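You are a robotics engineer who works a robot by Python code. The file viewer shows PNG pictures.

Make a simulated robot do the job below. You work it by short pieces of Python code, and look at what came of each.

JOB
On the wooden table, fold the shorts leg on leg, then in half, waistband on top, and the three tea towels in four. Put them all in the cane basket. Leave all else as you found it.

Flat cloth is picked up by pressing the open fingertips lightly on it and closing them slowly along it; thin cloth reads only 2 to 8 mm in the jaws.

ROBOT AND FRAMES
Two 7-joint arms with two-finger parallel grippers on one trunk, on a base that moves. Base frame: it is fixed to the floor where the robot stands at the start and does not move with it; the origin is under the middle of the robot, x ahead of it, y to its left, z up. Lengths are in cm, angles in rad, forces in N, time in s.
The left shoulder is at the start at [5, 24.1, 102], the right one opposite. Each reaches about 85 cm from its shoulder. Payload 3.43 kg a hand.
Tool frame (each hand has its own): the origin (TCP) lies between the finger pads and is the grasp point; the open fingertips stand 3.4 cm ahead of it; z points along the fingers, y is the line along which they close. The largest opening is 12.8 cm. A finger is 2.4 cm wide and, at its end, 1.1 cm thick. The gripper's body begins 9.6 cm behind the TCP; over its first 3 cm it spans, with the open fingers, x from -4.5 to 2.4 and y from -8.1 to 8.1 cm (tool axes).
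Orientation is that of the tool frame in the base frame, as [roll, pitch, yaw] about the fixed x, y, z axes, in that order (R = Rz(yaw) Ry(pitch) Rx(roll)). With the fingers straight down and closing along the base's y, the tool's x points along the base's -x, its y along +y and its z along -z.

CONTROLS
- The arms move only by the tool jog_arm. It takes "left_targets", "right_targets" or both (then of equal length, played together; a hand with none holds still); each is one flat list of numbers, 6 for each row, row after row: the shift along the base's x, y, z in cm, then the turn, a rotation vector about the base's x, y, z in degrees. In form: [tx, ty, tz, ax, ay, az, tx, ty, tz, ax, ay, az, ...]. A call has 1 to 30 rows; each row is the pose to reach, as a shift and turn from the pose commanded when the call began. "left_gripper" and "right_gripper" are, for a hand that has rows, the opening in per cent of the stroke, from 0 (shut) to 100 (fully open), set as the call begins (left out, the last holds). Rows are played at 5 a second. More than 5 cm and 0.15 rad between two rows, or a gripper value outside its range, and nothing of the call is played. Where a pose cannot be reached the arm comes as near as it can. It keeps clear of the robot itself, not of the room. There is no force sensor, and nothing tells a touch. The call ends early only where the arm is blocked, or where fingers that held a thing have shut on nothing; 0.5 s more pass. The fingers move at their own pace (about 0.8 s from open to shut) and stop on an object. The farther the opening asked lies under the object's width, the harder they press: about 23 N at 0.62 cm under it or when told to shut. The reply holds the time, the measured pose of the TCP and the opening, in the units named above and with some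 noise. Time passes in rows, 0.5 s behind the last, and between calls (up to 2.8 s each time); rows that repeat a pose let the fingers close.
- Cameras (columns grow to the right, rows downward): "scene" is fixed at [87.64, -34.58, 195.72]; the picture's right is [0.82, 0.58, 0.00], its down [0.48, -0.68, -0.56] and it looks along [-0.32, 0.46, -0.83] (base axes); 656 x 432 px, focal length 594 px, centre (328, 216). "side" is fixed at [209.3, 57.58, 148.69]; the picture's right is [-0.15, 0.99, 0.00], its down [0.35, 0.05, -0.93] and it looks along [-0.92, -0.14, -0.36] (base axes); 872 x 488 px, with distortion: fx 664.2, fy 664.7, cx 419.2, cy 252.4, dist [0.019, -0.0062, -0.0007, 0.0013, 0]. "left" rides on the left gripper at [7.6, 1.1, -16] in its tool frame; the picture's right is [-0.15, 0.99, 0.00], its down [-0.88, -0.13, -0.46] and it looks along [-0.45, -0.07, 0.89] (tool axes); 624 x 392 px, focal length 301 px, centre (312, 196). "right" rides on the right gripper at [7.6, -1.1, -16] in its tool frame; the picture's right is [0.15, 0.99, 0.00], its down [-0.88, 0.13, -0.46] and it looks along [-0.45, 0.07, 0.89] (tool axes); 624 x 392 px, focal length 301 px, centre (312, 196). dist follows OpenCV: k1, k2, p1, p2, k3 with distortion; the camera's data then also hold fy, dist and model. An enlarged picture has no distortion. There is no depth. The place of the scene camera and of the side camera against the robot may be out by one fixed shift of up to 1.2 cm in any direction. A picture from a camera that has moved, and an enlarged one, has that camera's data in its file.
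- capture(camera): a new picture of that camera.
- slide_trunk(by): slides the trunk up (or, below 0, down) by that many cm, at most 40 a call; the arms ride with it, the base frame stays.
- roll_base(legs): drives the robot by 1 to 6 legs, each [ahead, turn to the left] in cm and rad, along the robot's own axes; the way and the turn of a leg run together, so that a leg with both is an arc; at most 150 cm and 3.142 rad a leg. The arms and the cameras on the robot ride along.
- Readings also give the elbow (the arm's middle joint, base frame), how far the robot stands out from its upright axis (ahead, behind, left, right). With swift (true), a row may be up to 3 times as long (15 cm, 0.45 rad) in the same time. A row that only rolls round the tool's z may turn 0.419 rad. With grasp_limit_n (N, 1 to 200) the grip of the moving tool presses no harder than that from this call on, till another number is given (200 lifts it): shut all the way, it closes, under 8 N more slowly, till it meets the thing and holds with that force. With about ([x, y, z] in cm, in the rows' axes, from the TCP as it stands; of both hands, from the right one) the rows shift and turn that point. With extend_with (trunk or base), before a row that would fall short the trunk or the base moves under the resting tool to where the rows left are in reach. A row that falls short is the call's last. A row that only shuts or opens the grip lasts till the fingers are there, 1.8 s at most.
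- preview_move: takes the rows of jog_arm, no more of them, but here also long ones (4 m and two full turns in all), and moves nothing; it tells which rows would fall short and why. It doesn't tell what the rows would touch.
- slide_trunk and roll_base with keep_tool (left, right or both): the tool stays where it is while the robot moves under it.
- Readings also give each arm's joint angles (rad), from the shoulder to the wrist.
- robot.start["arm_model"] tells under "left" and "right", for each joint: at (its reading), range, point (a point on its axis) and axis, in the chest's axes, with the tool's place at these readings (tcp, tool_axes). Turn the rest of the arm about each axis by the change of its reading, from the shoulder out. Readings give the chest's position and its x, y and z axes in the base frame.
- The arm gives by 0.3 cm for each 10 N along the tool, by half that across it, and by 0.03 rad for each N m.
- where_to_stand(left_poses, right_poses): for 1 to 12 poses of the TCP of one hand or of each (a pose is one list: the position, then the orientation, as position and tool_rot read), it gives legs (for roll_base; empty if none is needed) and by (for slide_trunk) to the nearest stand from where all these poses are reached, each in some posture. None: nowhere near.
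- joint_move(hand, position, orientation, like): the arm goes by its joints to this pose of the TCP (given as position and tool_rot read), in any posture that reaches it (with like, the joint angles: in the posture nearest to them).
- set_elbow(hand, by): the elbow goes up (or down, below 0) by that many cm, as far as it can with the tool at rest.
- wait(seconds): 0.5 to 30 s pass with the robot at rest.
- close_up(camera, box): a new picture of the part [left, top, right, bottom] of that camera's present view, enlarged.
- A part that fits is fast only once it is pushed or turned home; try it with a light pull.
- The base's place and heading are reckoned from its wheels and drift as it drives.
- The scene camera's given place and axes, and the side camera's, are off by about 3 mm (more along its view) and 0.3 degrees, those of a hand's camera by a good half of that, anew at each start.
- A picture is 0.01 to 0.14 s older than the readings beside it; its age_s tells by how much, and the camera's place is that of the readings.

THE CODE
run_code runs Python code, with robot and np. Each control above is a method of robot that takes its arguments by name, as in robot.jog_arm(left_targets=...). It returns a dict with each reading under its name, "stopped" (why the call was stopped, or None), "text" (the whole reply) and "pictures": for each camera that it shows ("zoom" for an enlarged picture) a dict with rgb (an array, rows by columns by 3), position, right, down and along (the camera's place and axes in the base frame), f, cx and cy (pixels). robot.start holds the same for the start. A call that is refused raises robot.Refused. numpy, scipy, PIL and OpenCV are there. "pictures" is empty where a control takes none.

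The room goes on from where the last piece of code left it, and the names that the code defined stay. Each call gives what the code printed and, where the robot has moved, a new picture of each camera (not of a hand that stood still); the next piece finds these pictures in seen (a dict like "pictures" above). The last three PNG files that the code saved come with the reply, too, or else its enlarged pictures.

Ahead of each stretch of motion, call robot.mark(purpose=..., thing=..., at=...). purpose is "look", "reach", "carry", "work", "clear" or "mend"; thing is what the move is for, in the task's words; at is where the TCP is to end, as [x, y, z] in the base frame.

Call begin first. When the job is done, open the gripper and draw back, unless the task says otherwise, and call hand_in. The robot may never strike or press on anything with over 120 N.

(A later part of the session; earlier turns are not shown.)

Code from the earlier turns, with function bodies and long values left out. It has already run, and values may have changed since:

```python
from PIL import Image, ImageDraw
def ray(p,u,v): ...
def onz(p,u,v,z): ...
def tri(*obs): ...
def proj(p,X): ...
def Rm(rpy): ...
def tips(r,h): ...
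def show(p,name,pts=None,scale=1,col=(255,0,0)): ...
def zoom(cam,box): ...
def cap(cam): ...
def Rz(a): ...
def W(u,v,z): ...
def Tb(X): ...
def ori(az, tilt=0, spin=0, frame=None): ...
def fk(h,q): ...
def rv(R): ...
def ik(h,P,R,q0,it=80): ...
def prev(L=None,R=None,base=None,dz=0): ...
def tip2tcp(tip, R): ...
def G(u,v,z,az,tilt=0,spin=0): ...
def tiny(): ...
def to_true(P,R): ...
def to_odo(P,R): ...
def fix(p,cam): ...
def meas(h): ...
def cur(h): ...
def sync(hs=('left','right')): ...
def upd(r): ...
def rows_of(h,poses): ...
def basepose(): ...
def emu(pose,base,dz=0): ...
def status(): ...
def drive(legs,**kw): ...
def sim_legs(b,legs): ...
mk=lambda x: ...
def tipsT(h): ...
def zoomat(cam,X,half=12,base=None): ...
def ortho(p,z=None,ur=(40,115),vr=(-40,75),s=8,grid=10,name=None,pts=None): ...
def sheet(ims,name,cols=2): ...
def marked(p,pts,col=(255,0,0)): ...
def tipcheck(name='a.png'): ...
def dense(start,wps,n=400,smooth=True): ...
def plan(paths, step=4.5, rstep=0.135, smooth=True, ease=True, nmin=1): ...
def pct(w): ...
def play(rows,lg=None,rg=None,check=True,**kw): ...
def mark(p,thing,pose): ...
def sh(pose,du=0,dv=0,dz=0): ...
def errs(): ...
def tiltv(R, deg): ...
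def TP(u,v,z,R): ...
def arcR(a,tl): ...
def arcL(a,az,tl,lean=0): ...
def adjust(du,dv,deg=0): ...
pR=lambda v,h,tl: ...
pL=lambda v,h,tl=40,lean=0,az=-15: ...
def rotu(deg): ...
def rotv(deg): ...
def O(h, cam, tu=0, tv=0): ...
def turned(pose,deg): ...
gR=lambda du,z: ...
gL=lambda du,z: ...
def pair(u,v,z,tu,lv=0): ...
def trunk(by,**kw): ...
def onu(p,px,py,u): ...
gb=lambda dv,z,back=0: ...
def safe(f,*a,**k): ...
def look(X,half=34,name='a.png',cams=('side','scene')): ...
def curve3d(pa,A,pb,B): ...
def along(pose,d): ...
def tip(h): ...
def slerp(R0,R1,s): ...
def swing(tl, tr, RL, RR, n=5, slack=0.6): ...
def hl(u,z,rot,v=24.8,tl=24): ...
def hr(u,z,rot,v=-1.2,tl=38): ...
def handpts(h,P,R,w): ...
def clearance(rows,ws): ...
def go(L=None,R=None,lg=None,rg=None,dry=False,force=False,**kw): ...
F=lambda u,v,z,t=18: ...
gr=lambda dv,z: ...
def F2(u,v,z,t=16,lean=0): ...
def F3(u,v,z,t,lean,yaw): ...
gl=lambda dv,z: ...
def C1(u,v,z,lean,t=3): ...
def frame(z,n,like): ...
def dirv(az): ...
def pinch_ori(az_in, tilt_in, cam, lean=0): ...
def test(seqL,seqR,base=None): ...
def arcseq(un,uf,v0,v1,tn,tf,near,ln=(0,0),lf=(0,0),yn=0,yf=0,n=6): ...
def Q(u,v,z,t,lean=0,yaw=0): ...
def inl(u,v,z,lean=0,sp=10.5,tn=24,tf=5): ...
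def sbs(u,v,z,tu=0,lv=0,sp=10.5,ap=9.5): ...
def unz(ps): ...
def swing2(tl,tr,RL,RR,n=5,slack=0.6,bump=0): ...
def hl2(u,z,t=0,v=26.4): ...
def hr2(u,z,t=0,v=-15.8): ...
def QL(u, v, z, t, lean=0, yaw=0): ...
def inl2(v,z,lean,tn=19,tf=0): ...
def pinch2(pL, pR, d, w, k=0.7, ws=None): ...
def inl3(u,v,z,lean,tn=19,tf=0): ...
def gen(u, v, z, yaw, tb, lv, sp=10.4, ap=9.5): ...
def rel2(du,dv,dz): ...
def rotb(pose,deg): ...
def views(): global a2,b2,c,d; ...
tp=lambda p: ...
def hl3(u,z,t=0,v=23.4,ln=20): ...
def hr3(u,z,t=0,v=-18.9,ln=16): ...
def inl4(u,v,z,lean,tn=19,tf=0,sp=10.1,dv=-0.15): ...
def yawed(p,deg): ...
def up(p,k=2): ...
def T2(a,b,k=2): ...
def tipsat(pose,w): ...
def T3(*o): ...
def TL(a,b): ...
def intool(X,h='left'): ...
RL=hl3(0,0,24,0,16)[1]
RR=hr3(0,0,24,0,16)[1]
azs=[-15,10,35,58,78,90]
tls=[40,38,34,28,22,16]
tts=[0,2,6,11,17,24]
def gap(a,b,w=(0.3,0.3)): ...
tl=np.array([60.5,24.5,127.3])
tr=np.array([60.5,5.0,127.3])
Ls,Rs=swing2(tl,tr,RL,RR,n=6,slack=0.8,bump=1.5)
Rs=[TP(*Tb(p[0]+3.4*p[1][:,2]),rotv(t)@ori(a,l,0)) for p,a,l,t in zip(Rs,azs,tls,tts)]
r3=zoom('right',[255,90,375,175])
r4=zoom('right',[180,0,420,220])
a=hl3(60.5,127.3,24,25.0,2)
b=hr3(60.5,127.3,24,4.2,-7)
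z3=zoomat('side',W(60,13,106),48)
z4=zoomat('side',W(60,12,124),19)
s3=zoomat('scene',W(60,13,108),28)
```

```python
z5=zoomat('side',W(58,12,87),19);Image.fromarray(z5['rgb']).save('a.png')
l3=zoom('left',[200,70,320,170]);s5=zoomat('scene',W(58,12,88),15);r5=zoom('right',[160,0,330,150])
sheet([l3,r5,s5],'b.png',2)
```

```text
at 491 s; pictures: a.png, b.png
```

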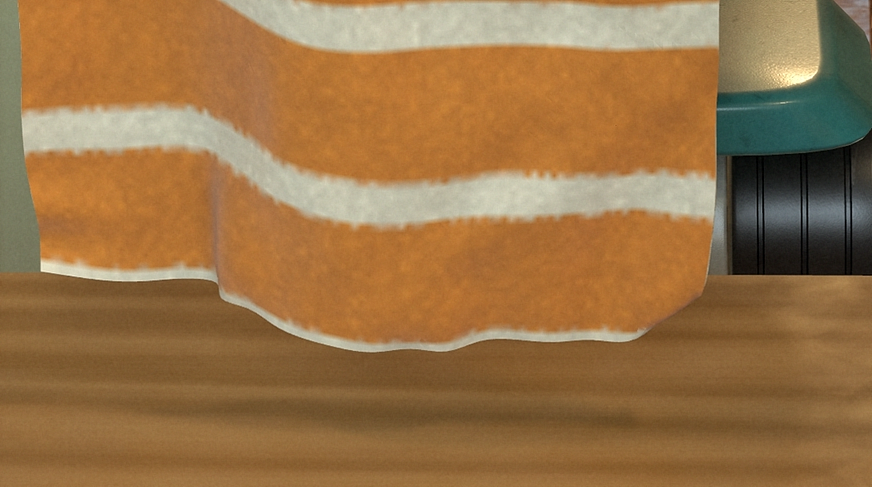

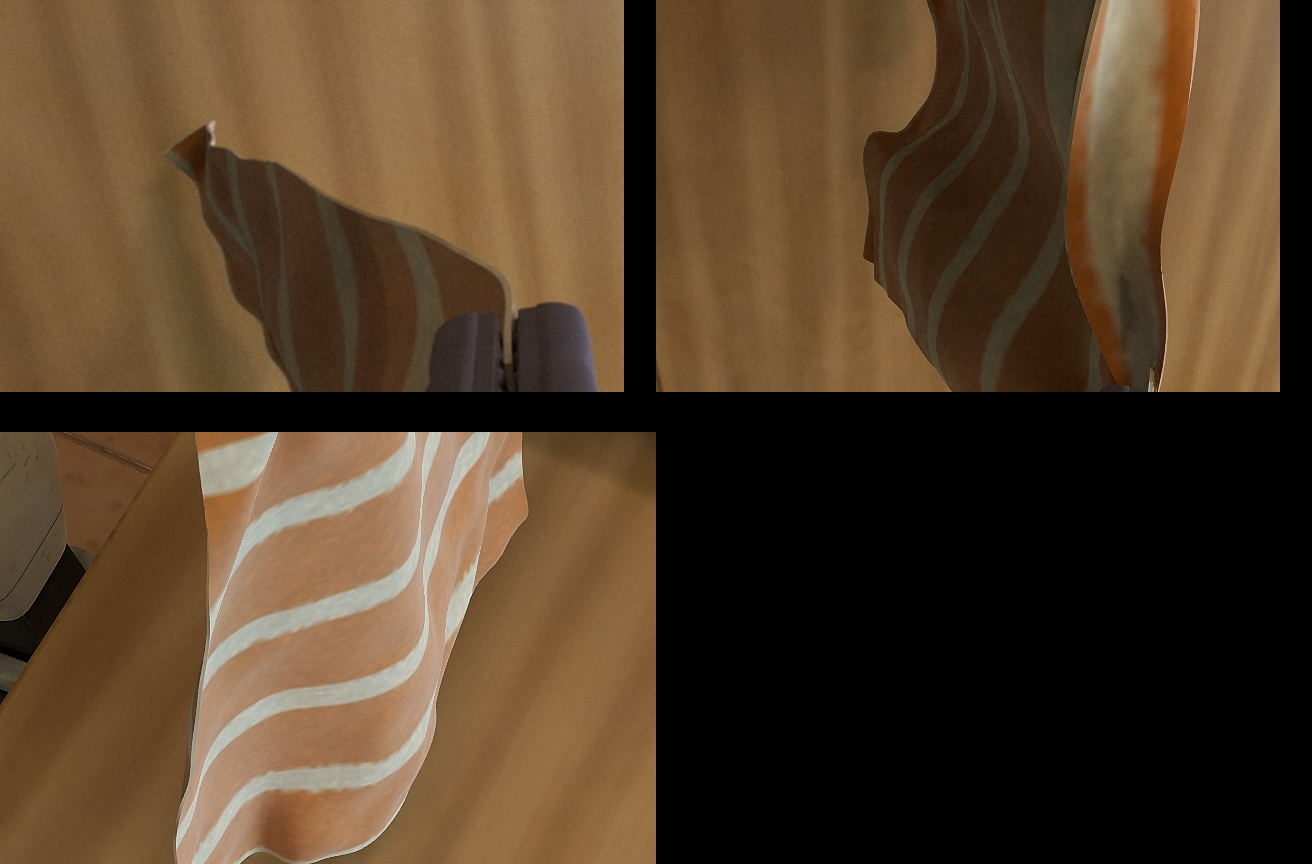

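```python
print('right corner',T3((z5,41,272),(r5,864-656,258)))
print('left dogear start',T3((z5,700,297),(l3,212,122)))
print(curve3d(r5,np.array([(864-656,150),(875-656,133),(900-656,130),(930-656,90),(936-656,45)]),z5,[(41,272),(130,280),(215,280),(220,298),(270,324),(330,346),(380,351),(450,350),(490,340),(560,340),(630,341)]).round(2))
print(curve3d(l3,np.array([(200,185),(203,215),(225,260),(240,305)]),z5,[(330,346),(380,351),(450,350),(490,340),(560,340),(630,341),(650,330)]).round(2))
print(tip('left'),tip('right'))
```

```text
right corner (array([58.17, -5.17, 85.68]), [0.26, 0.26])
left dogear start (array([62.64, 23.66, 86.62]), [0.1, 0.1])
[[58.52  2.16 85.58  0.  ]
 [59.35  3.1  84.76  0.02]
 [60.87  3.47 85.34  0.04]
 [62.88  5.98 85.07  0.04]
 [63.39  8.53 84.5   0.04]]
[[61.61 20.58 84.2   0.02]
 [61.36 19.09 84.05  0.  ]
 [61.79 16.65 84.24  0.  ]
 [61.92 14.12 84.17  0.02]]
[ 60.5  25.  127.3] [ 60.5   4.2 127.3]
at 491 s; pictures: none, as the robot has not moved
```

```python
sL,sR=43.1,42.0
def lay(u,laid,t=24,vl=25.4,vr=3.4,ll=2,lr=-6): return hl3(u,80.2+sL-laid,t,vl,ll),hr3(u,80.2+sR-laid,t,vr,lr)
a,b=lay(57,-1.6)
path=[lay(*x) for x in((59,1),(62.3,4.3),(67,9),(72.1,14.2),(79.3,21.4))]
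print(prev([a]+unz(path)[0],[b]+unz(path)[1]))
mark('work','orange tea towel',path[-1][0])
safe(go,[a],[b],step=2.0)
print(errs())
z3=zoomat('side',W(60,13,103),48);z4=zoomat('side',W(58,12,122),19);s3=zoomat('scene',W(58,13,100),28)
sheet([z3,z4,s3,cap('right')],'now.png',2)
```

```text
every row is in reach
{'left': (array([ 0.05, -0.04,  0.02]), 0.005, 0.2), 'right': (array([ 0.02, -0.01,  0.03]), 0.003, 0.25)}
at 493 s; pictures: scene, right, left, side, now.png
```

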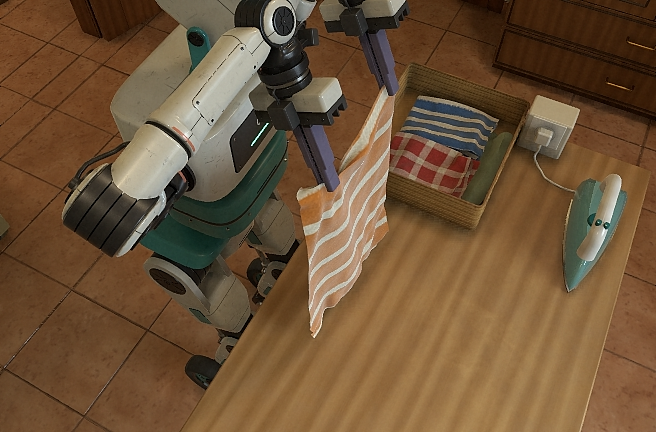

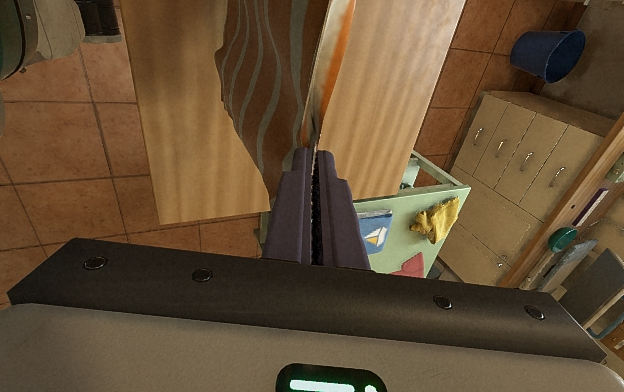

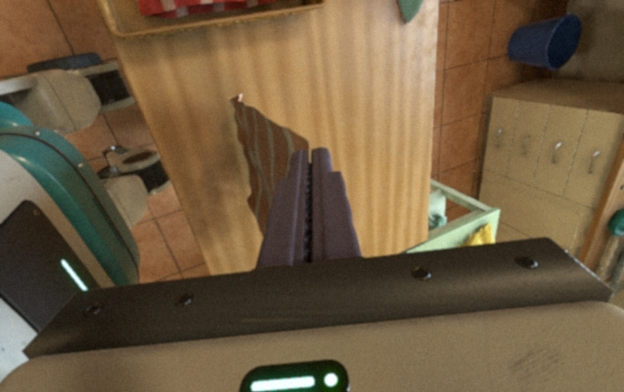

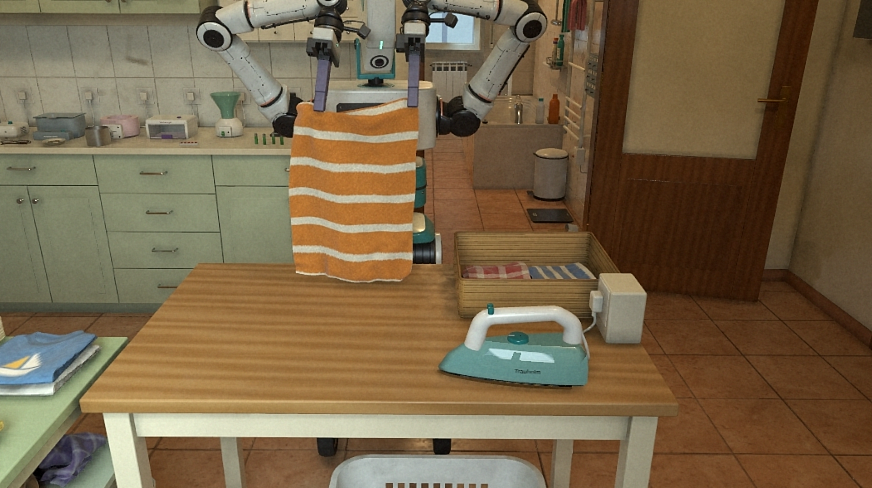

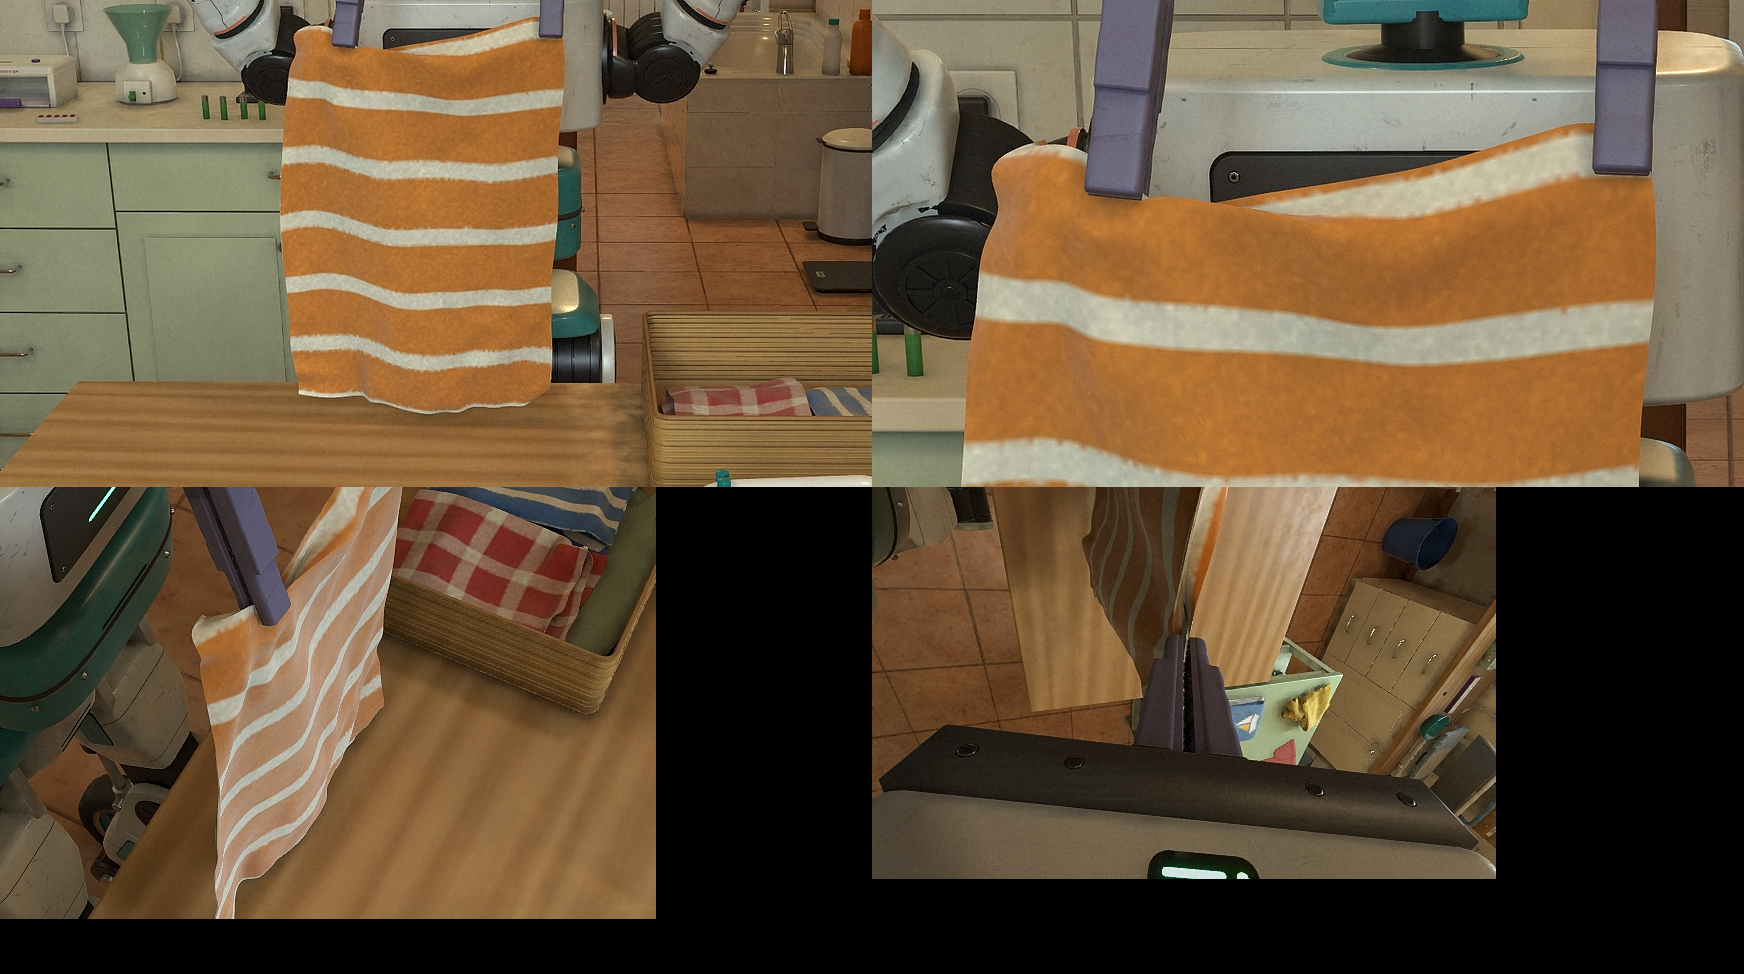

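```python
path=[lay(u,l,t,25.6,3.2) for u,l,t in((59.4,0.8,23),(62.6,4.0,22),(67.2,9,21),(72.2,14.2,20),(79.3,21.4,20))]
safe(go,*unz(path),step=2.6)
status()
z3=zoomat('side',W(70,11,90),30);s3=zoomat('scene',W(68,11,86),26)
sheet([z3,s3,cap('left'),cap('right')],'now.png',2)
```

```text
left tcp(uvz) [ 78.2   25.62 105.03] err [ 0.06 -0.1  -0.06] rot err 0.002 w 0.2 q [ 2.16  0.36 -2.1   1.57 -1.29  1.1   2.61] elbow [ 51.57  49.15 133.6 ]
right tcp(uvz) [ 78.11   3.49 103.9 ] err [-0.03 -0.07 -0.08] rot err 0.004 w 0.25 q [ 2.03  0.44 -1.94  1.62 -1.52  1.35 -0.38] elbow [ 55.19 -19.87 130.2 ]
base [22.4  14.47  2.11] chest z 118.0 t 498.9 stopped None
at 499 s; pictures: scene, right, left, side, now.png
```

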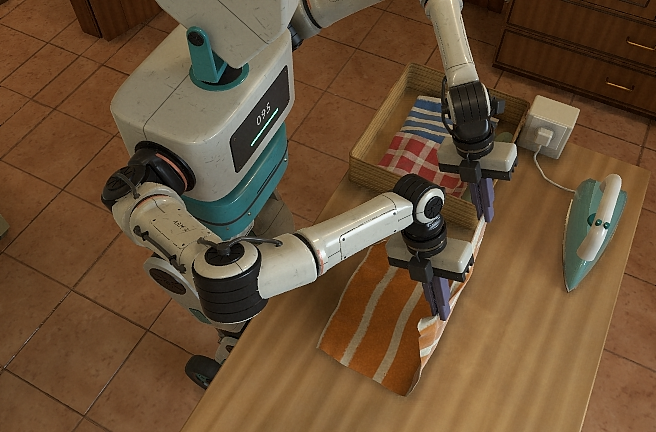

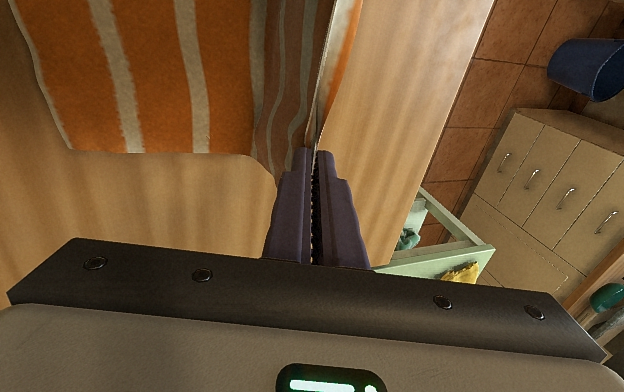

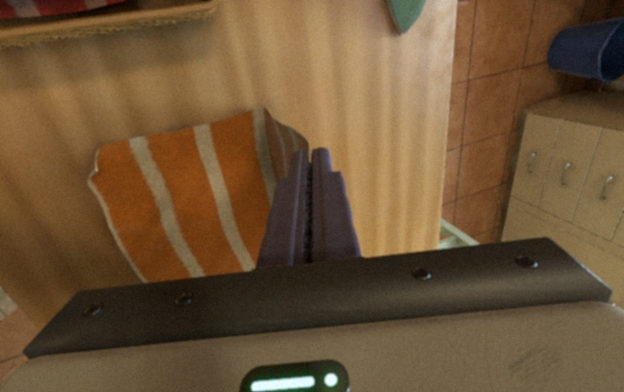

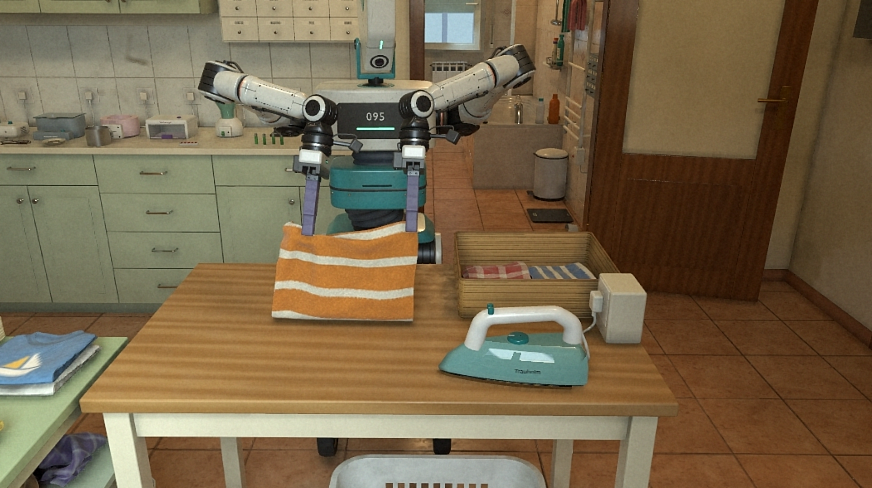

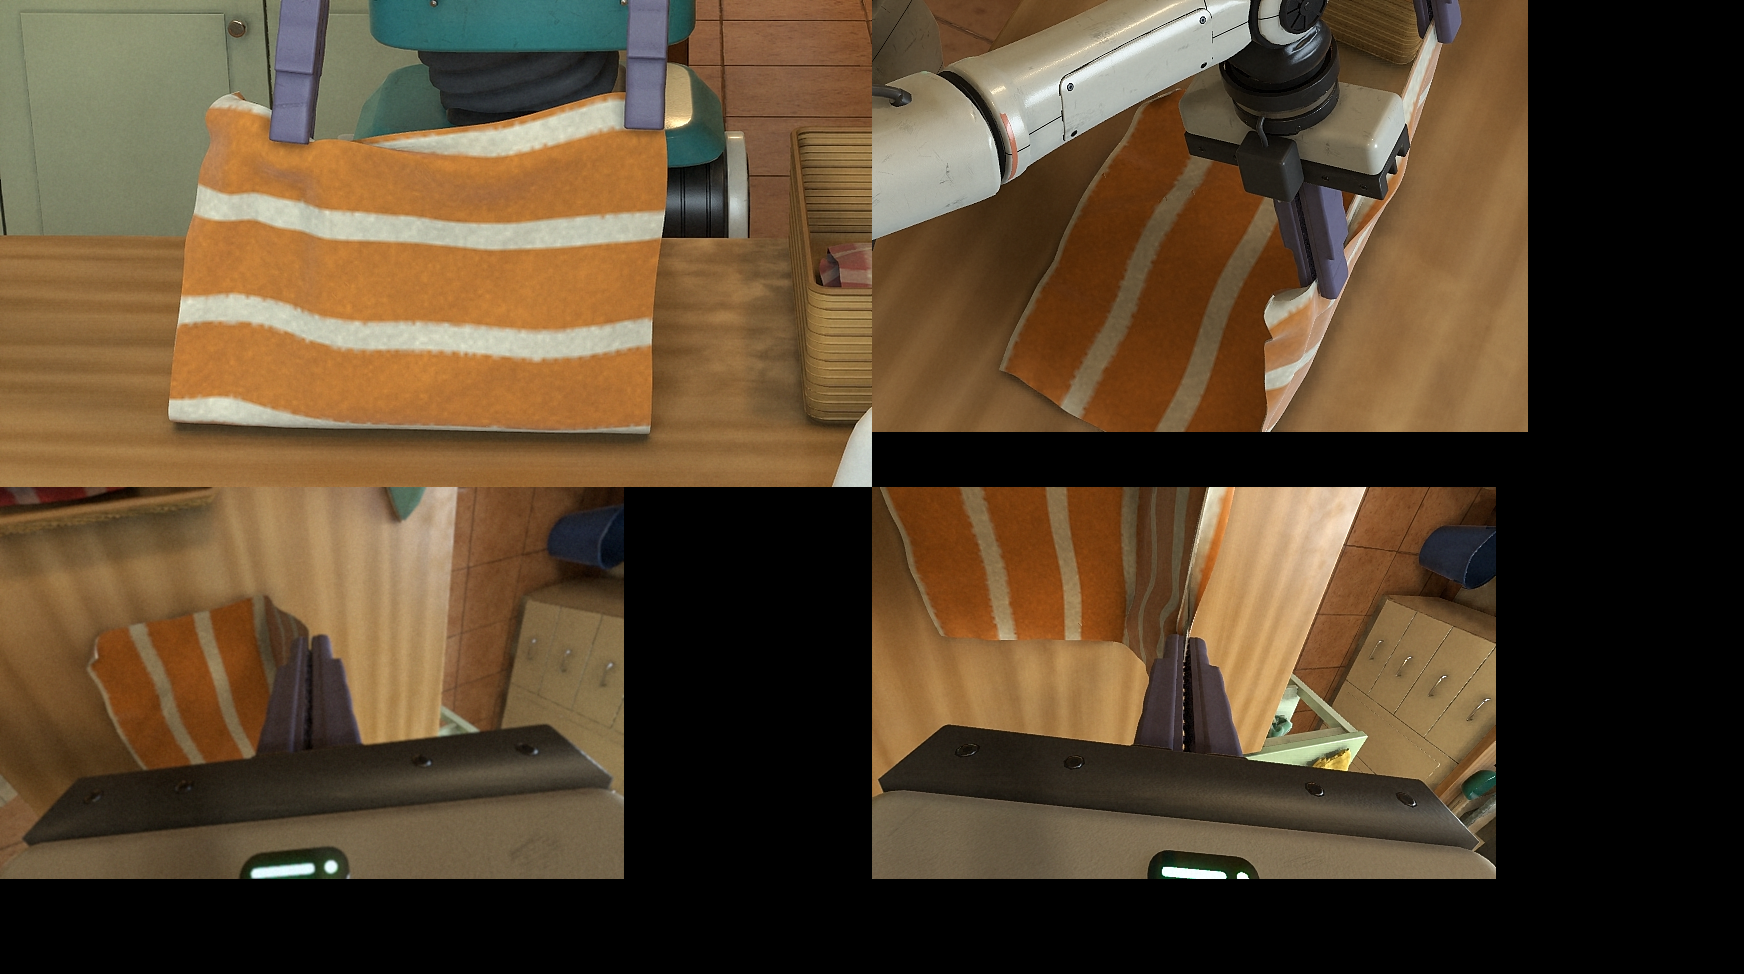

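```python
sc=cap('scene');l3=zoom('left',[70,90,290,290]);r3=zoom('right',[0,0,290,180])
ims=[ortho(p,z=80.2,ur=(50,86),vr=(-12,32),s=14,grid=5) for p in(sc,l3,r3)]
l4=zoom('left',[70,125,170,205])
sheet(ims+[l4],'now.png',2)
```

```text
at 499 s; pictures: now.png
```

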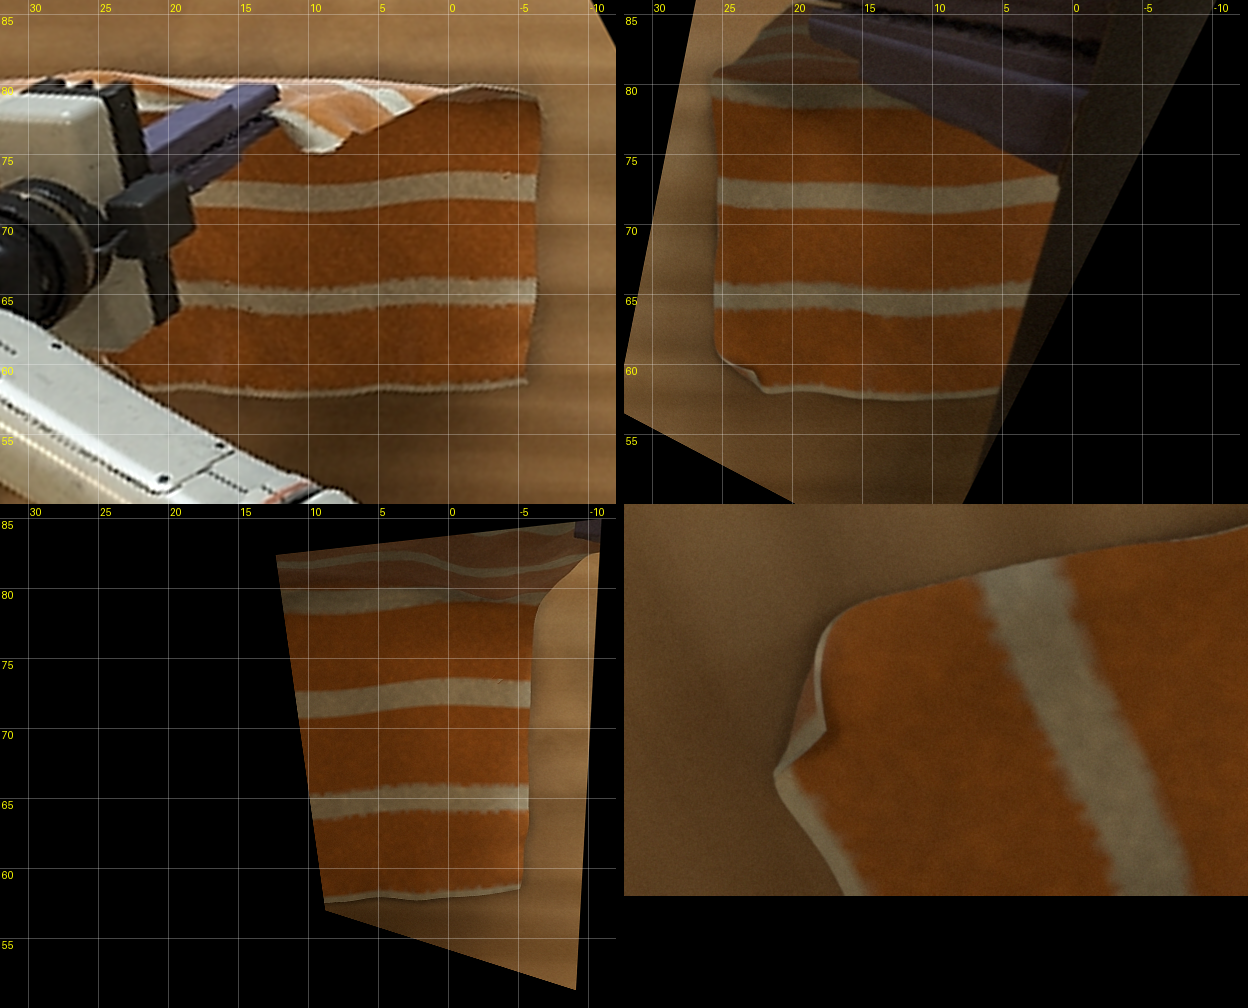

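```python
l0,r0=tip('left'),tip('right')
l1=np.array([60.2,24.1,81.7]);r1=np.array([61.6,1.8,81.7])
ret=[]
for s,b in((0.2,1.6),(0.45,2.0),(0.7,1.0),(0.88,-0.6),(1,0)):
    l=l0+(l1-l0)*s;r=r0+(r1-r0)*s;t=20+18*s
    ret.append((hl3(l[0],l[2]+b,t,l[1],2),hr3(r[0],r[2]+b,t,r[1],-6+4*s)))
back=[(hl3(l1[0]-3,81.7,30,l1[1],2),hr3(r1[0]-3,81.7,30,r1[1],-2)),(hl3(l1[0]-6,82.3,20,l1[1],2),hr3(r1[0]-6.5,82.3,20,r1[1],-2)),(hl3(l1[0]-6,90,12,l1[1],2),hr3(r1[0]-6.5,90,12,r1[1],-2))]
print(prev(*unz(ret+back)))
go(*unz(ret),dry=True)
```

```text
left hand would fall short: row 5, 8 (row 5: joint 5, 7 at its end (1 is at the shoulder); short by 2.9 cm and 0.035 rad; another posture of the arm reaches the last pose; with extend_with the robot looks for a place from which the rows are in reach)
at 499 s; pictures: scene, side
```

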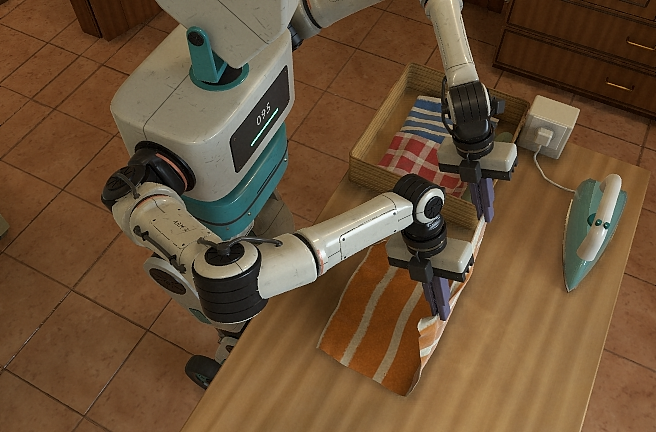

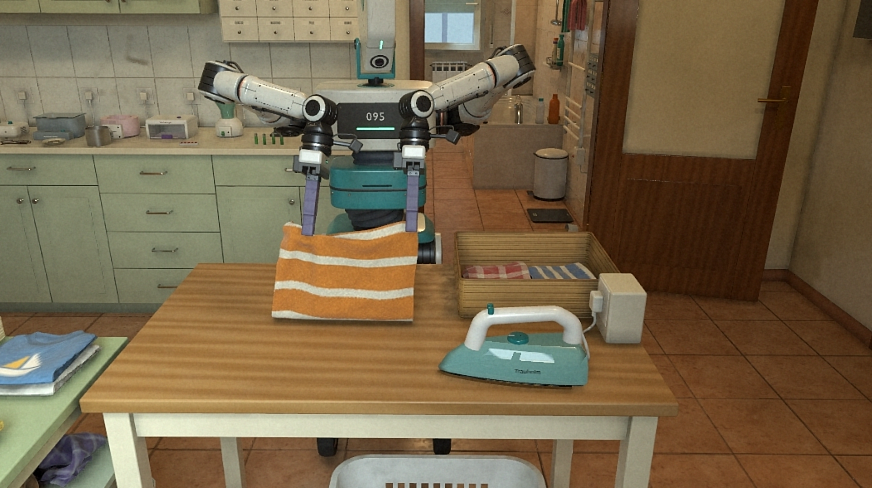

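```python
def mk(tL,tR,ln):
    ret=[]
    for s,b in((0.2,1.6),(0.45,2.0),(0.7,1.0),(0.88,-0.6),(1,0)):
        l=l0+(l1-l0)*s;r=r0+(r1-r0)*s
        ret.append((hl3(l[0],l[2]+b,20+(tL-20)*s,l[1],2+(ln-2)*s),hr3(r[0],r[2]+b,20+(tR-20)*s,r[1],-6+4*s)))
    back=[(hl3(l1[0]-3,81.7,tL-9,l1[1],ln),hr3(r1[0]-3,81.7,tR-9,r1[1],-2)),(hl3(l1[0]-6,82.3,tL-18,l1[1],ln),hr3(r1[0]-6.5,82.3,tR-18,r1[1],-2)),(hl3(l1[0]-6,90,0,l1[1],ln),hr3(r1[0]-6.5,90,12,r1[1],-2))]
    return ret,back
for tL,ln in((32,2),(32,10),(28,2),(28,10),(24,6)):
    ret,back=mk(tL,36,ln);print(tL,ln,prev(*unz(ret+back))[:200])
```

```text
32 2 left hand would fall short: row 8 (row 8: joint 6, 7 at its end (1 is at the shoulder); short by 4.9 cm and 0.157 rad; another posture of the arm reaches the last pose; with extend_with the robot look
32 10 every row is in reach
28 2 left hand would fall short: row 8 (row 8: joint 6, 7 at its end (1 is at the shoulder); short by 4.4 cm and 0.105 rad; another posture of the arm reaches the last pose; with extend_with the robot look
28 10 every row is in reach
24 6 left hand would fall short: row 8 (row 8: joint 6, 7 at its end (1 is at the shoulder); short by 0.8 cm and 0.017 rad; another posture of the arm reaches the last pose; with extend_with the robot look
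at 499 s; pictures: scene, side
```

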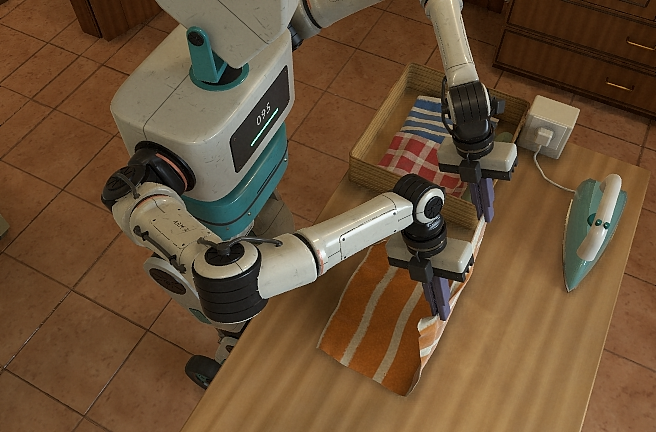

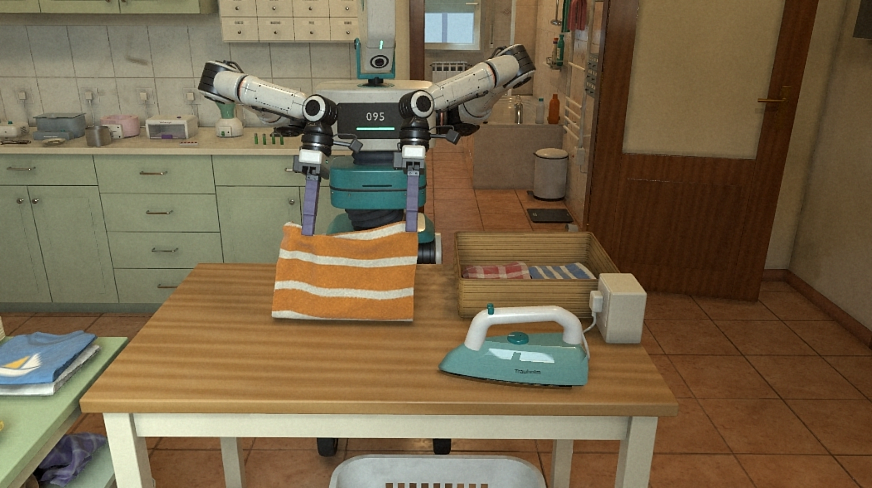

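```python
ret,back=mk(30,36,10)
mark('work','orange tea towel',ret[-1][0])
safe(go,*unz(ret),step=2.6)
status()
z3=zoomat('side',W(70,10,83),24);s3=zoomat('scene',W(68,10,82),24)
sheet([z3,s3,cap('left'),cap('right')],'now.png',2)
```

```text
left tcp(uvz) [58.5  24.62 84.63] err [-0.03 -0.07  0.03] rot err 0.005 w 0.2 q [ 0.69  0.7  -1.29  2.39 -2.76  1.55  2.94] elbow [42.36 57.82 99.1 ]
right tcp(uvz) [59.54  1.92 84.46] err [-0.07 -0.    0.01] rot err 0.005 w 0.25 q [ 1.67  0.43 -2.33  2.41 -2.59  1.46  0.73] elbow [ 57.82 -19.86 119.3 ]
base [22.4  14.47  2.11] chest z 118.0 t 503.9 stopped None
at 504 s; pictures: scene, right, left, side, now.png
```

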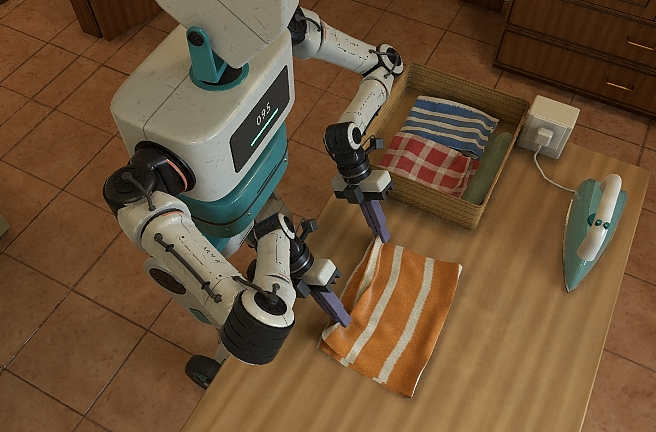

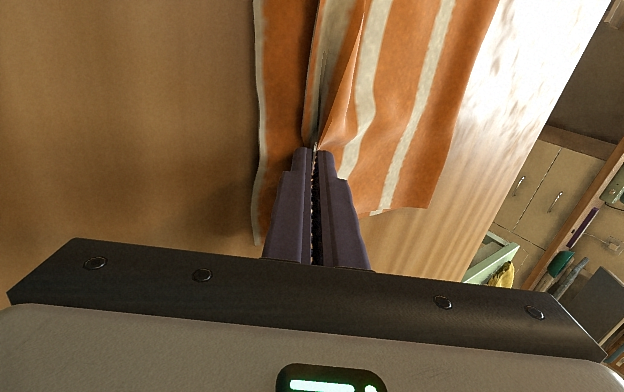

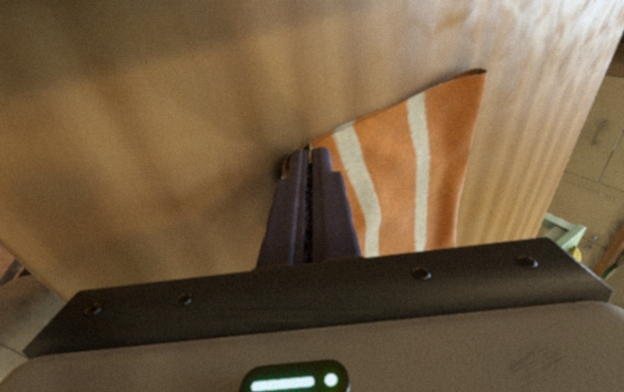

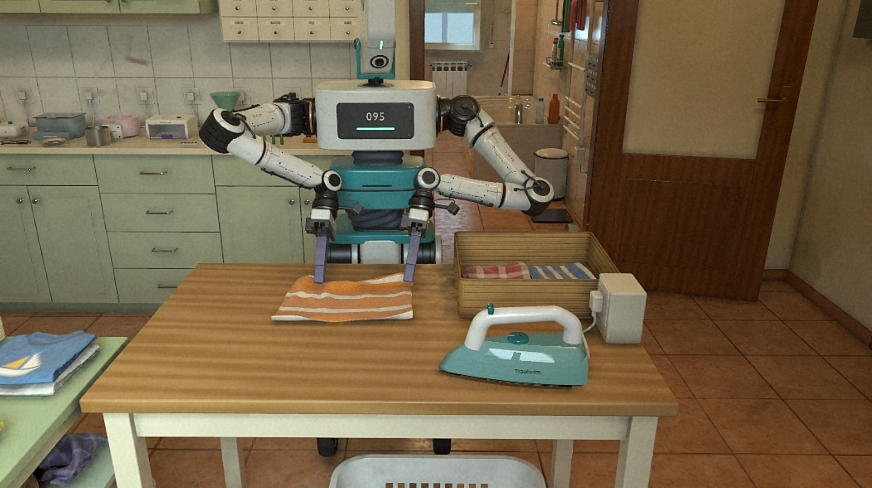

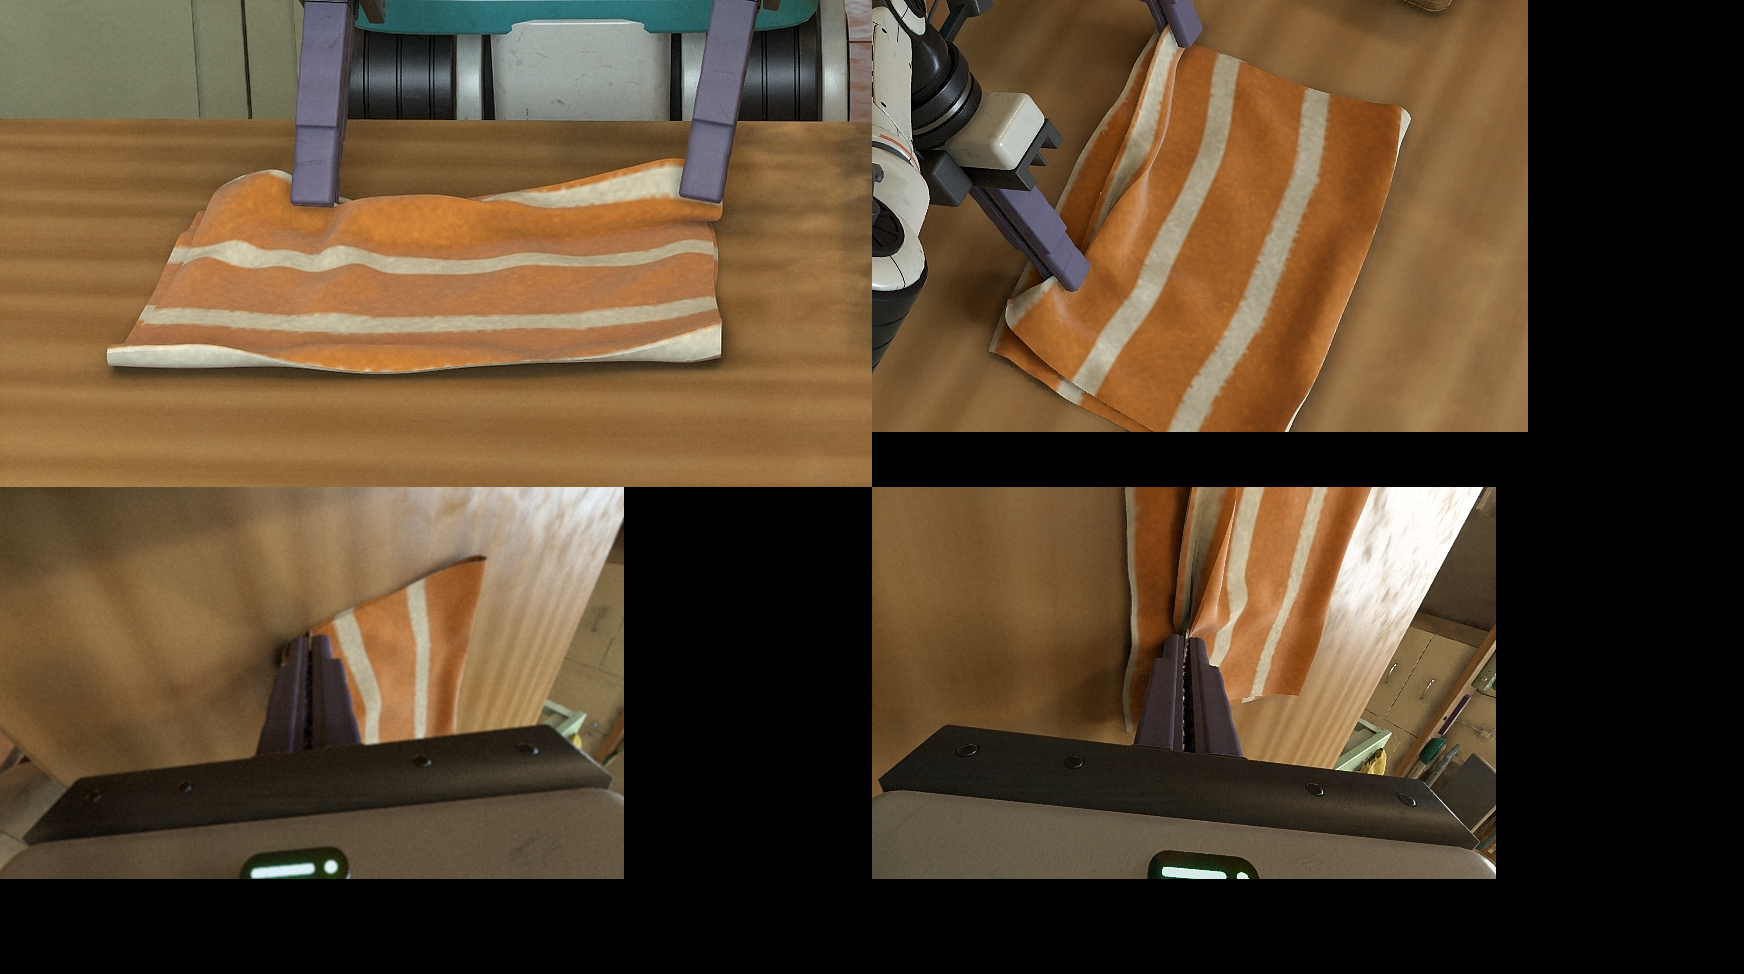

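```python
mark('clear','orange tea towel',back[-1][0])
safe(go,[cur('left')],[cur('right')],lg=2.2,rg=2.2,nmin=2,ease=False)
back[-1]=(hl3(55,89,8,24.1,10),hr3(56,89,14,2.5,-2))
safe(go,*unz(back),step=2.4)
status()
z3=zoomat('side',W(70,10,83),24);s3=zoomat('scene',W(68,10,82),24)
sheet([z3,s3,cap('left'),cap('right')],'now.png',2)
```

```text
left tcp(uvz) [54.53 24.65 92.38] err [-0.01 -0.04  0.06] rot err 0.004 w 2.2 q [ 0.88  0.59 -0.98  2.37 -2.02  1.87  3.  ] elbow [ 47.45  55.34 101.7 ]
right tcp(uvz) [55.15  2.58 92.38] err [-0.03 -0.04  0.08] rot err 0.006 w 2.15 q [ 1.96  0.57 -2.05  2.45 -1.8   1.26  0.35] elbow [ 54.51 -23.71 127.3 ]
base [22.4  14.47  2.11] chest z 117.9 t 507.1 stopped None
at 507 s; pictures: scene, right, left, side, now.png
```

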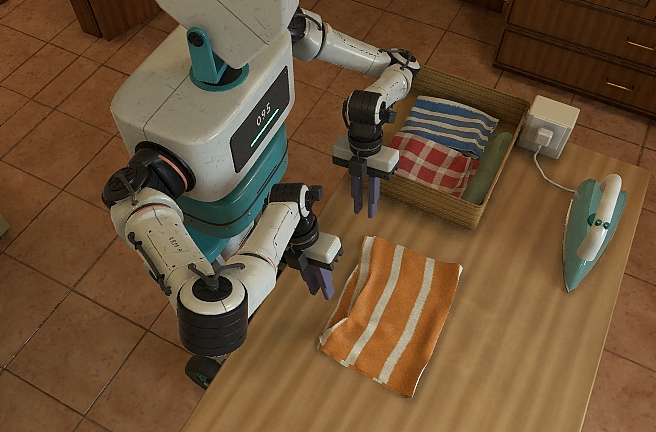

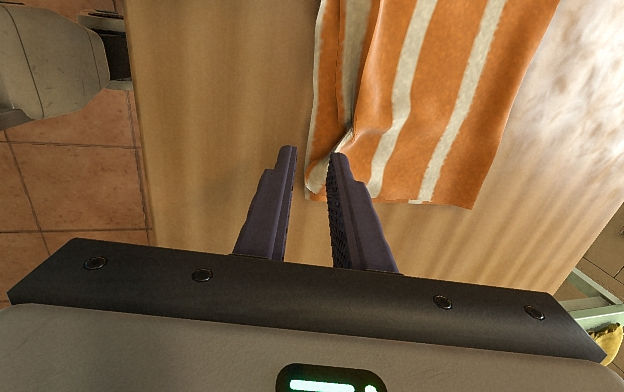

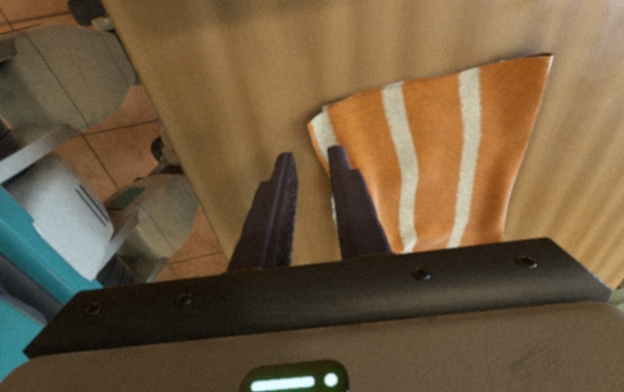

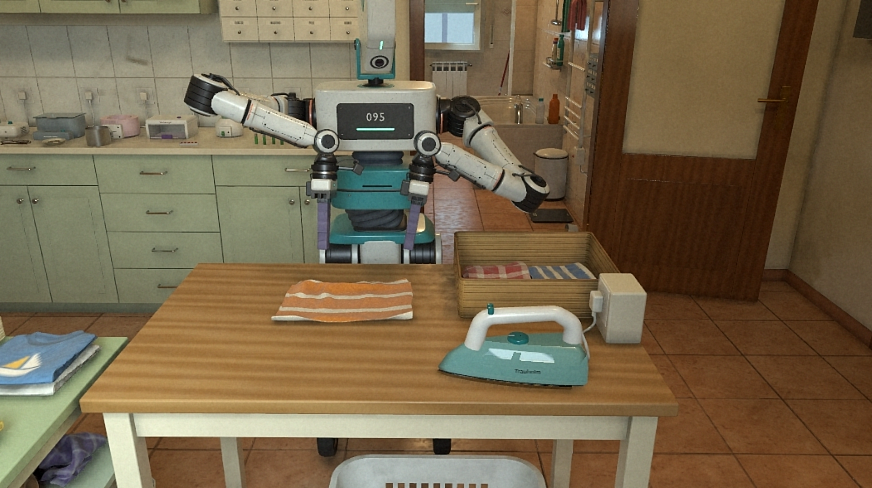

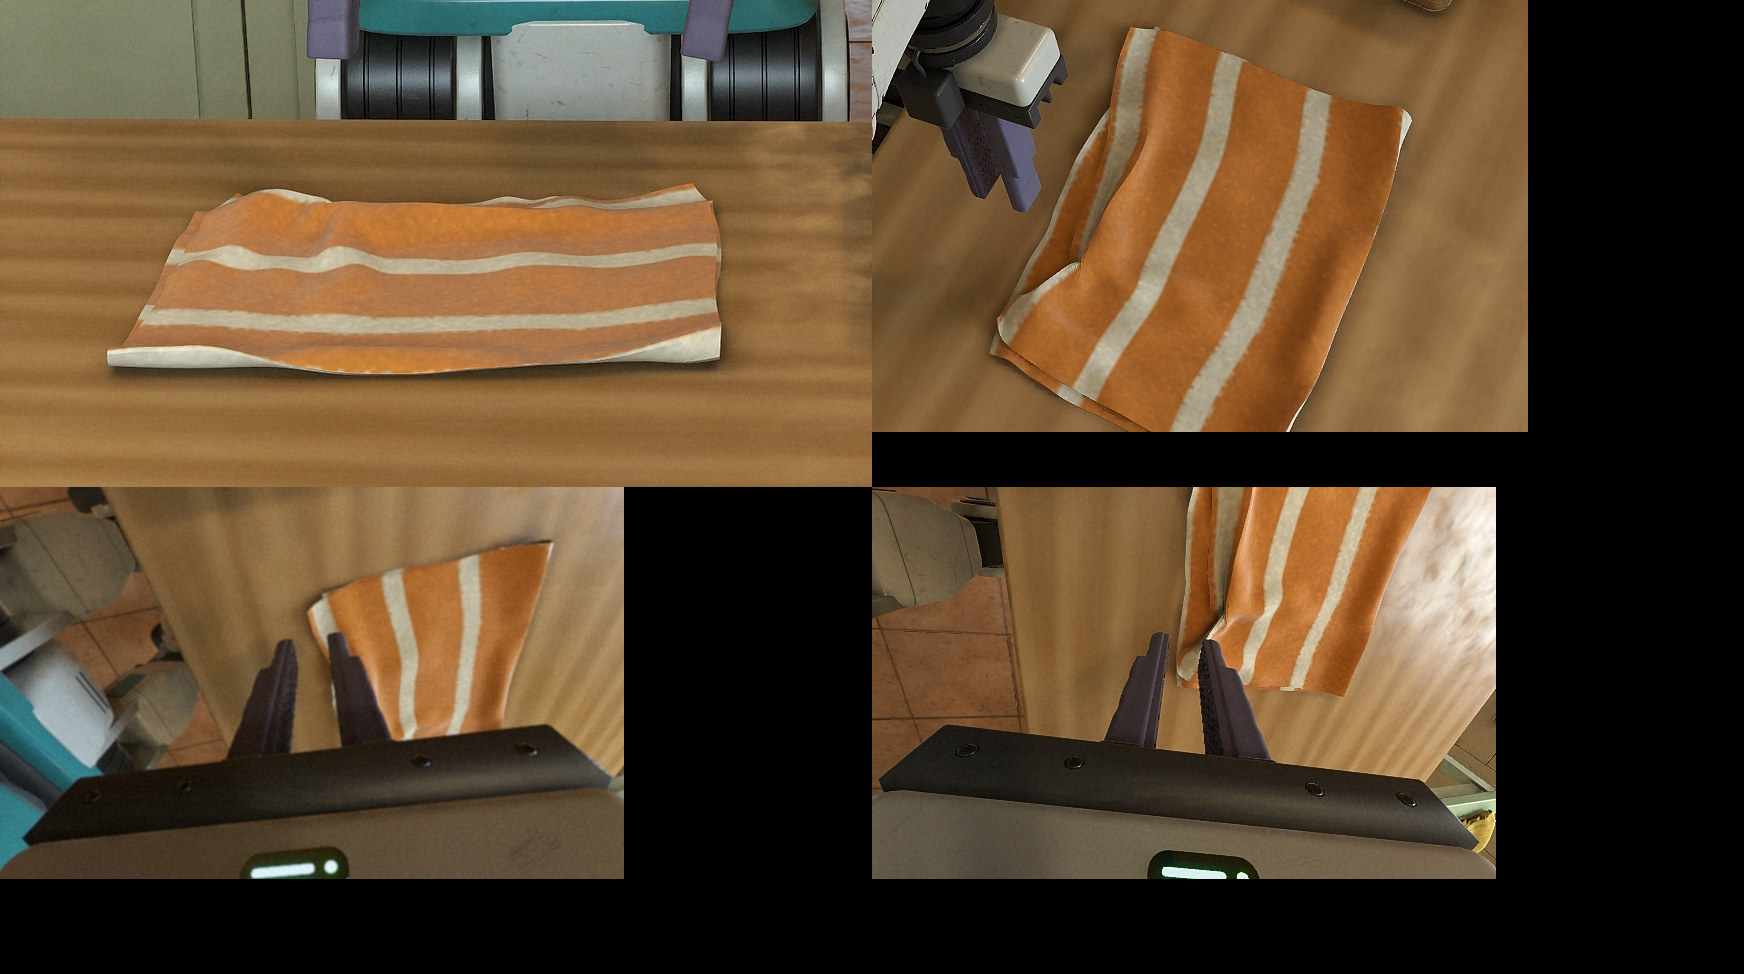

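```python
s3=zoomat('scene',W(68,10,81),26)
a=ortho(s3,z=80.6,ur=(52,86),vr=(-12,32),s=20,grid=5)
l3=zoom('left',[290,30,570,240])
b=ortho(l3,z=80.6,ur=(52,86),vr=(-12,32),s=20,grid=5)
sheet([a,b],'a.png',2)
r3=zoom('right',[280,20,440,220]);up(r3).save('b.png')
s4=zoomat('scene',W(61,6,81),13);up(s4).save('c.png')
```

```text
at 507 s; pictures: a.png, b.png, c.png
```

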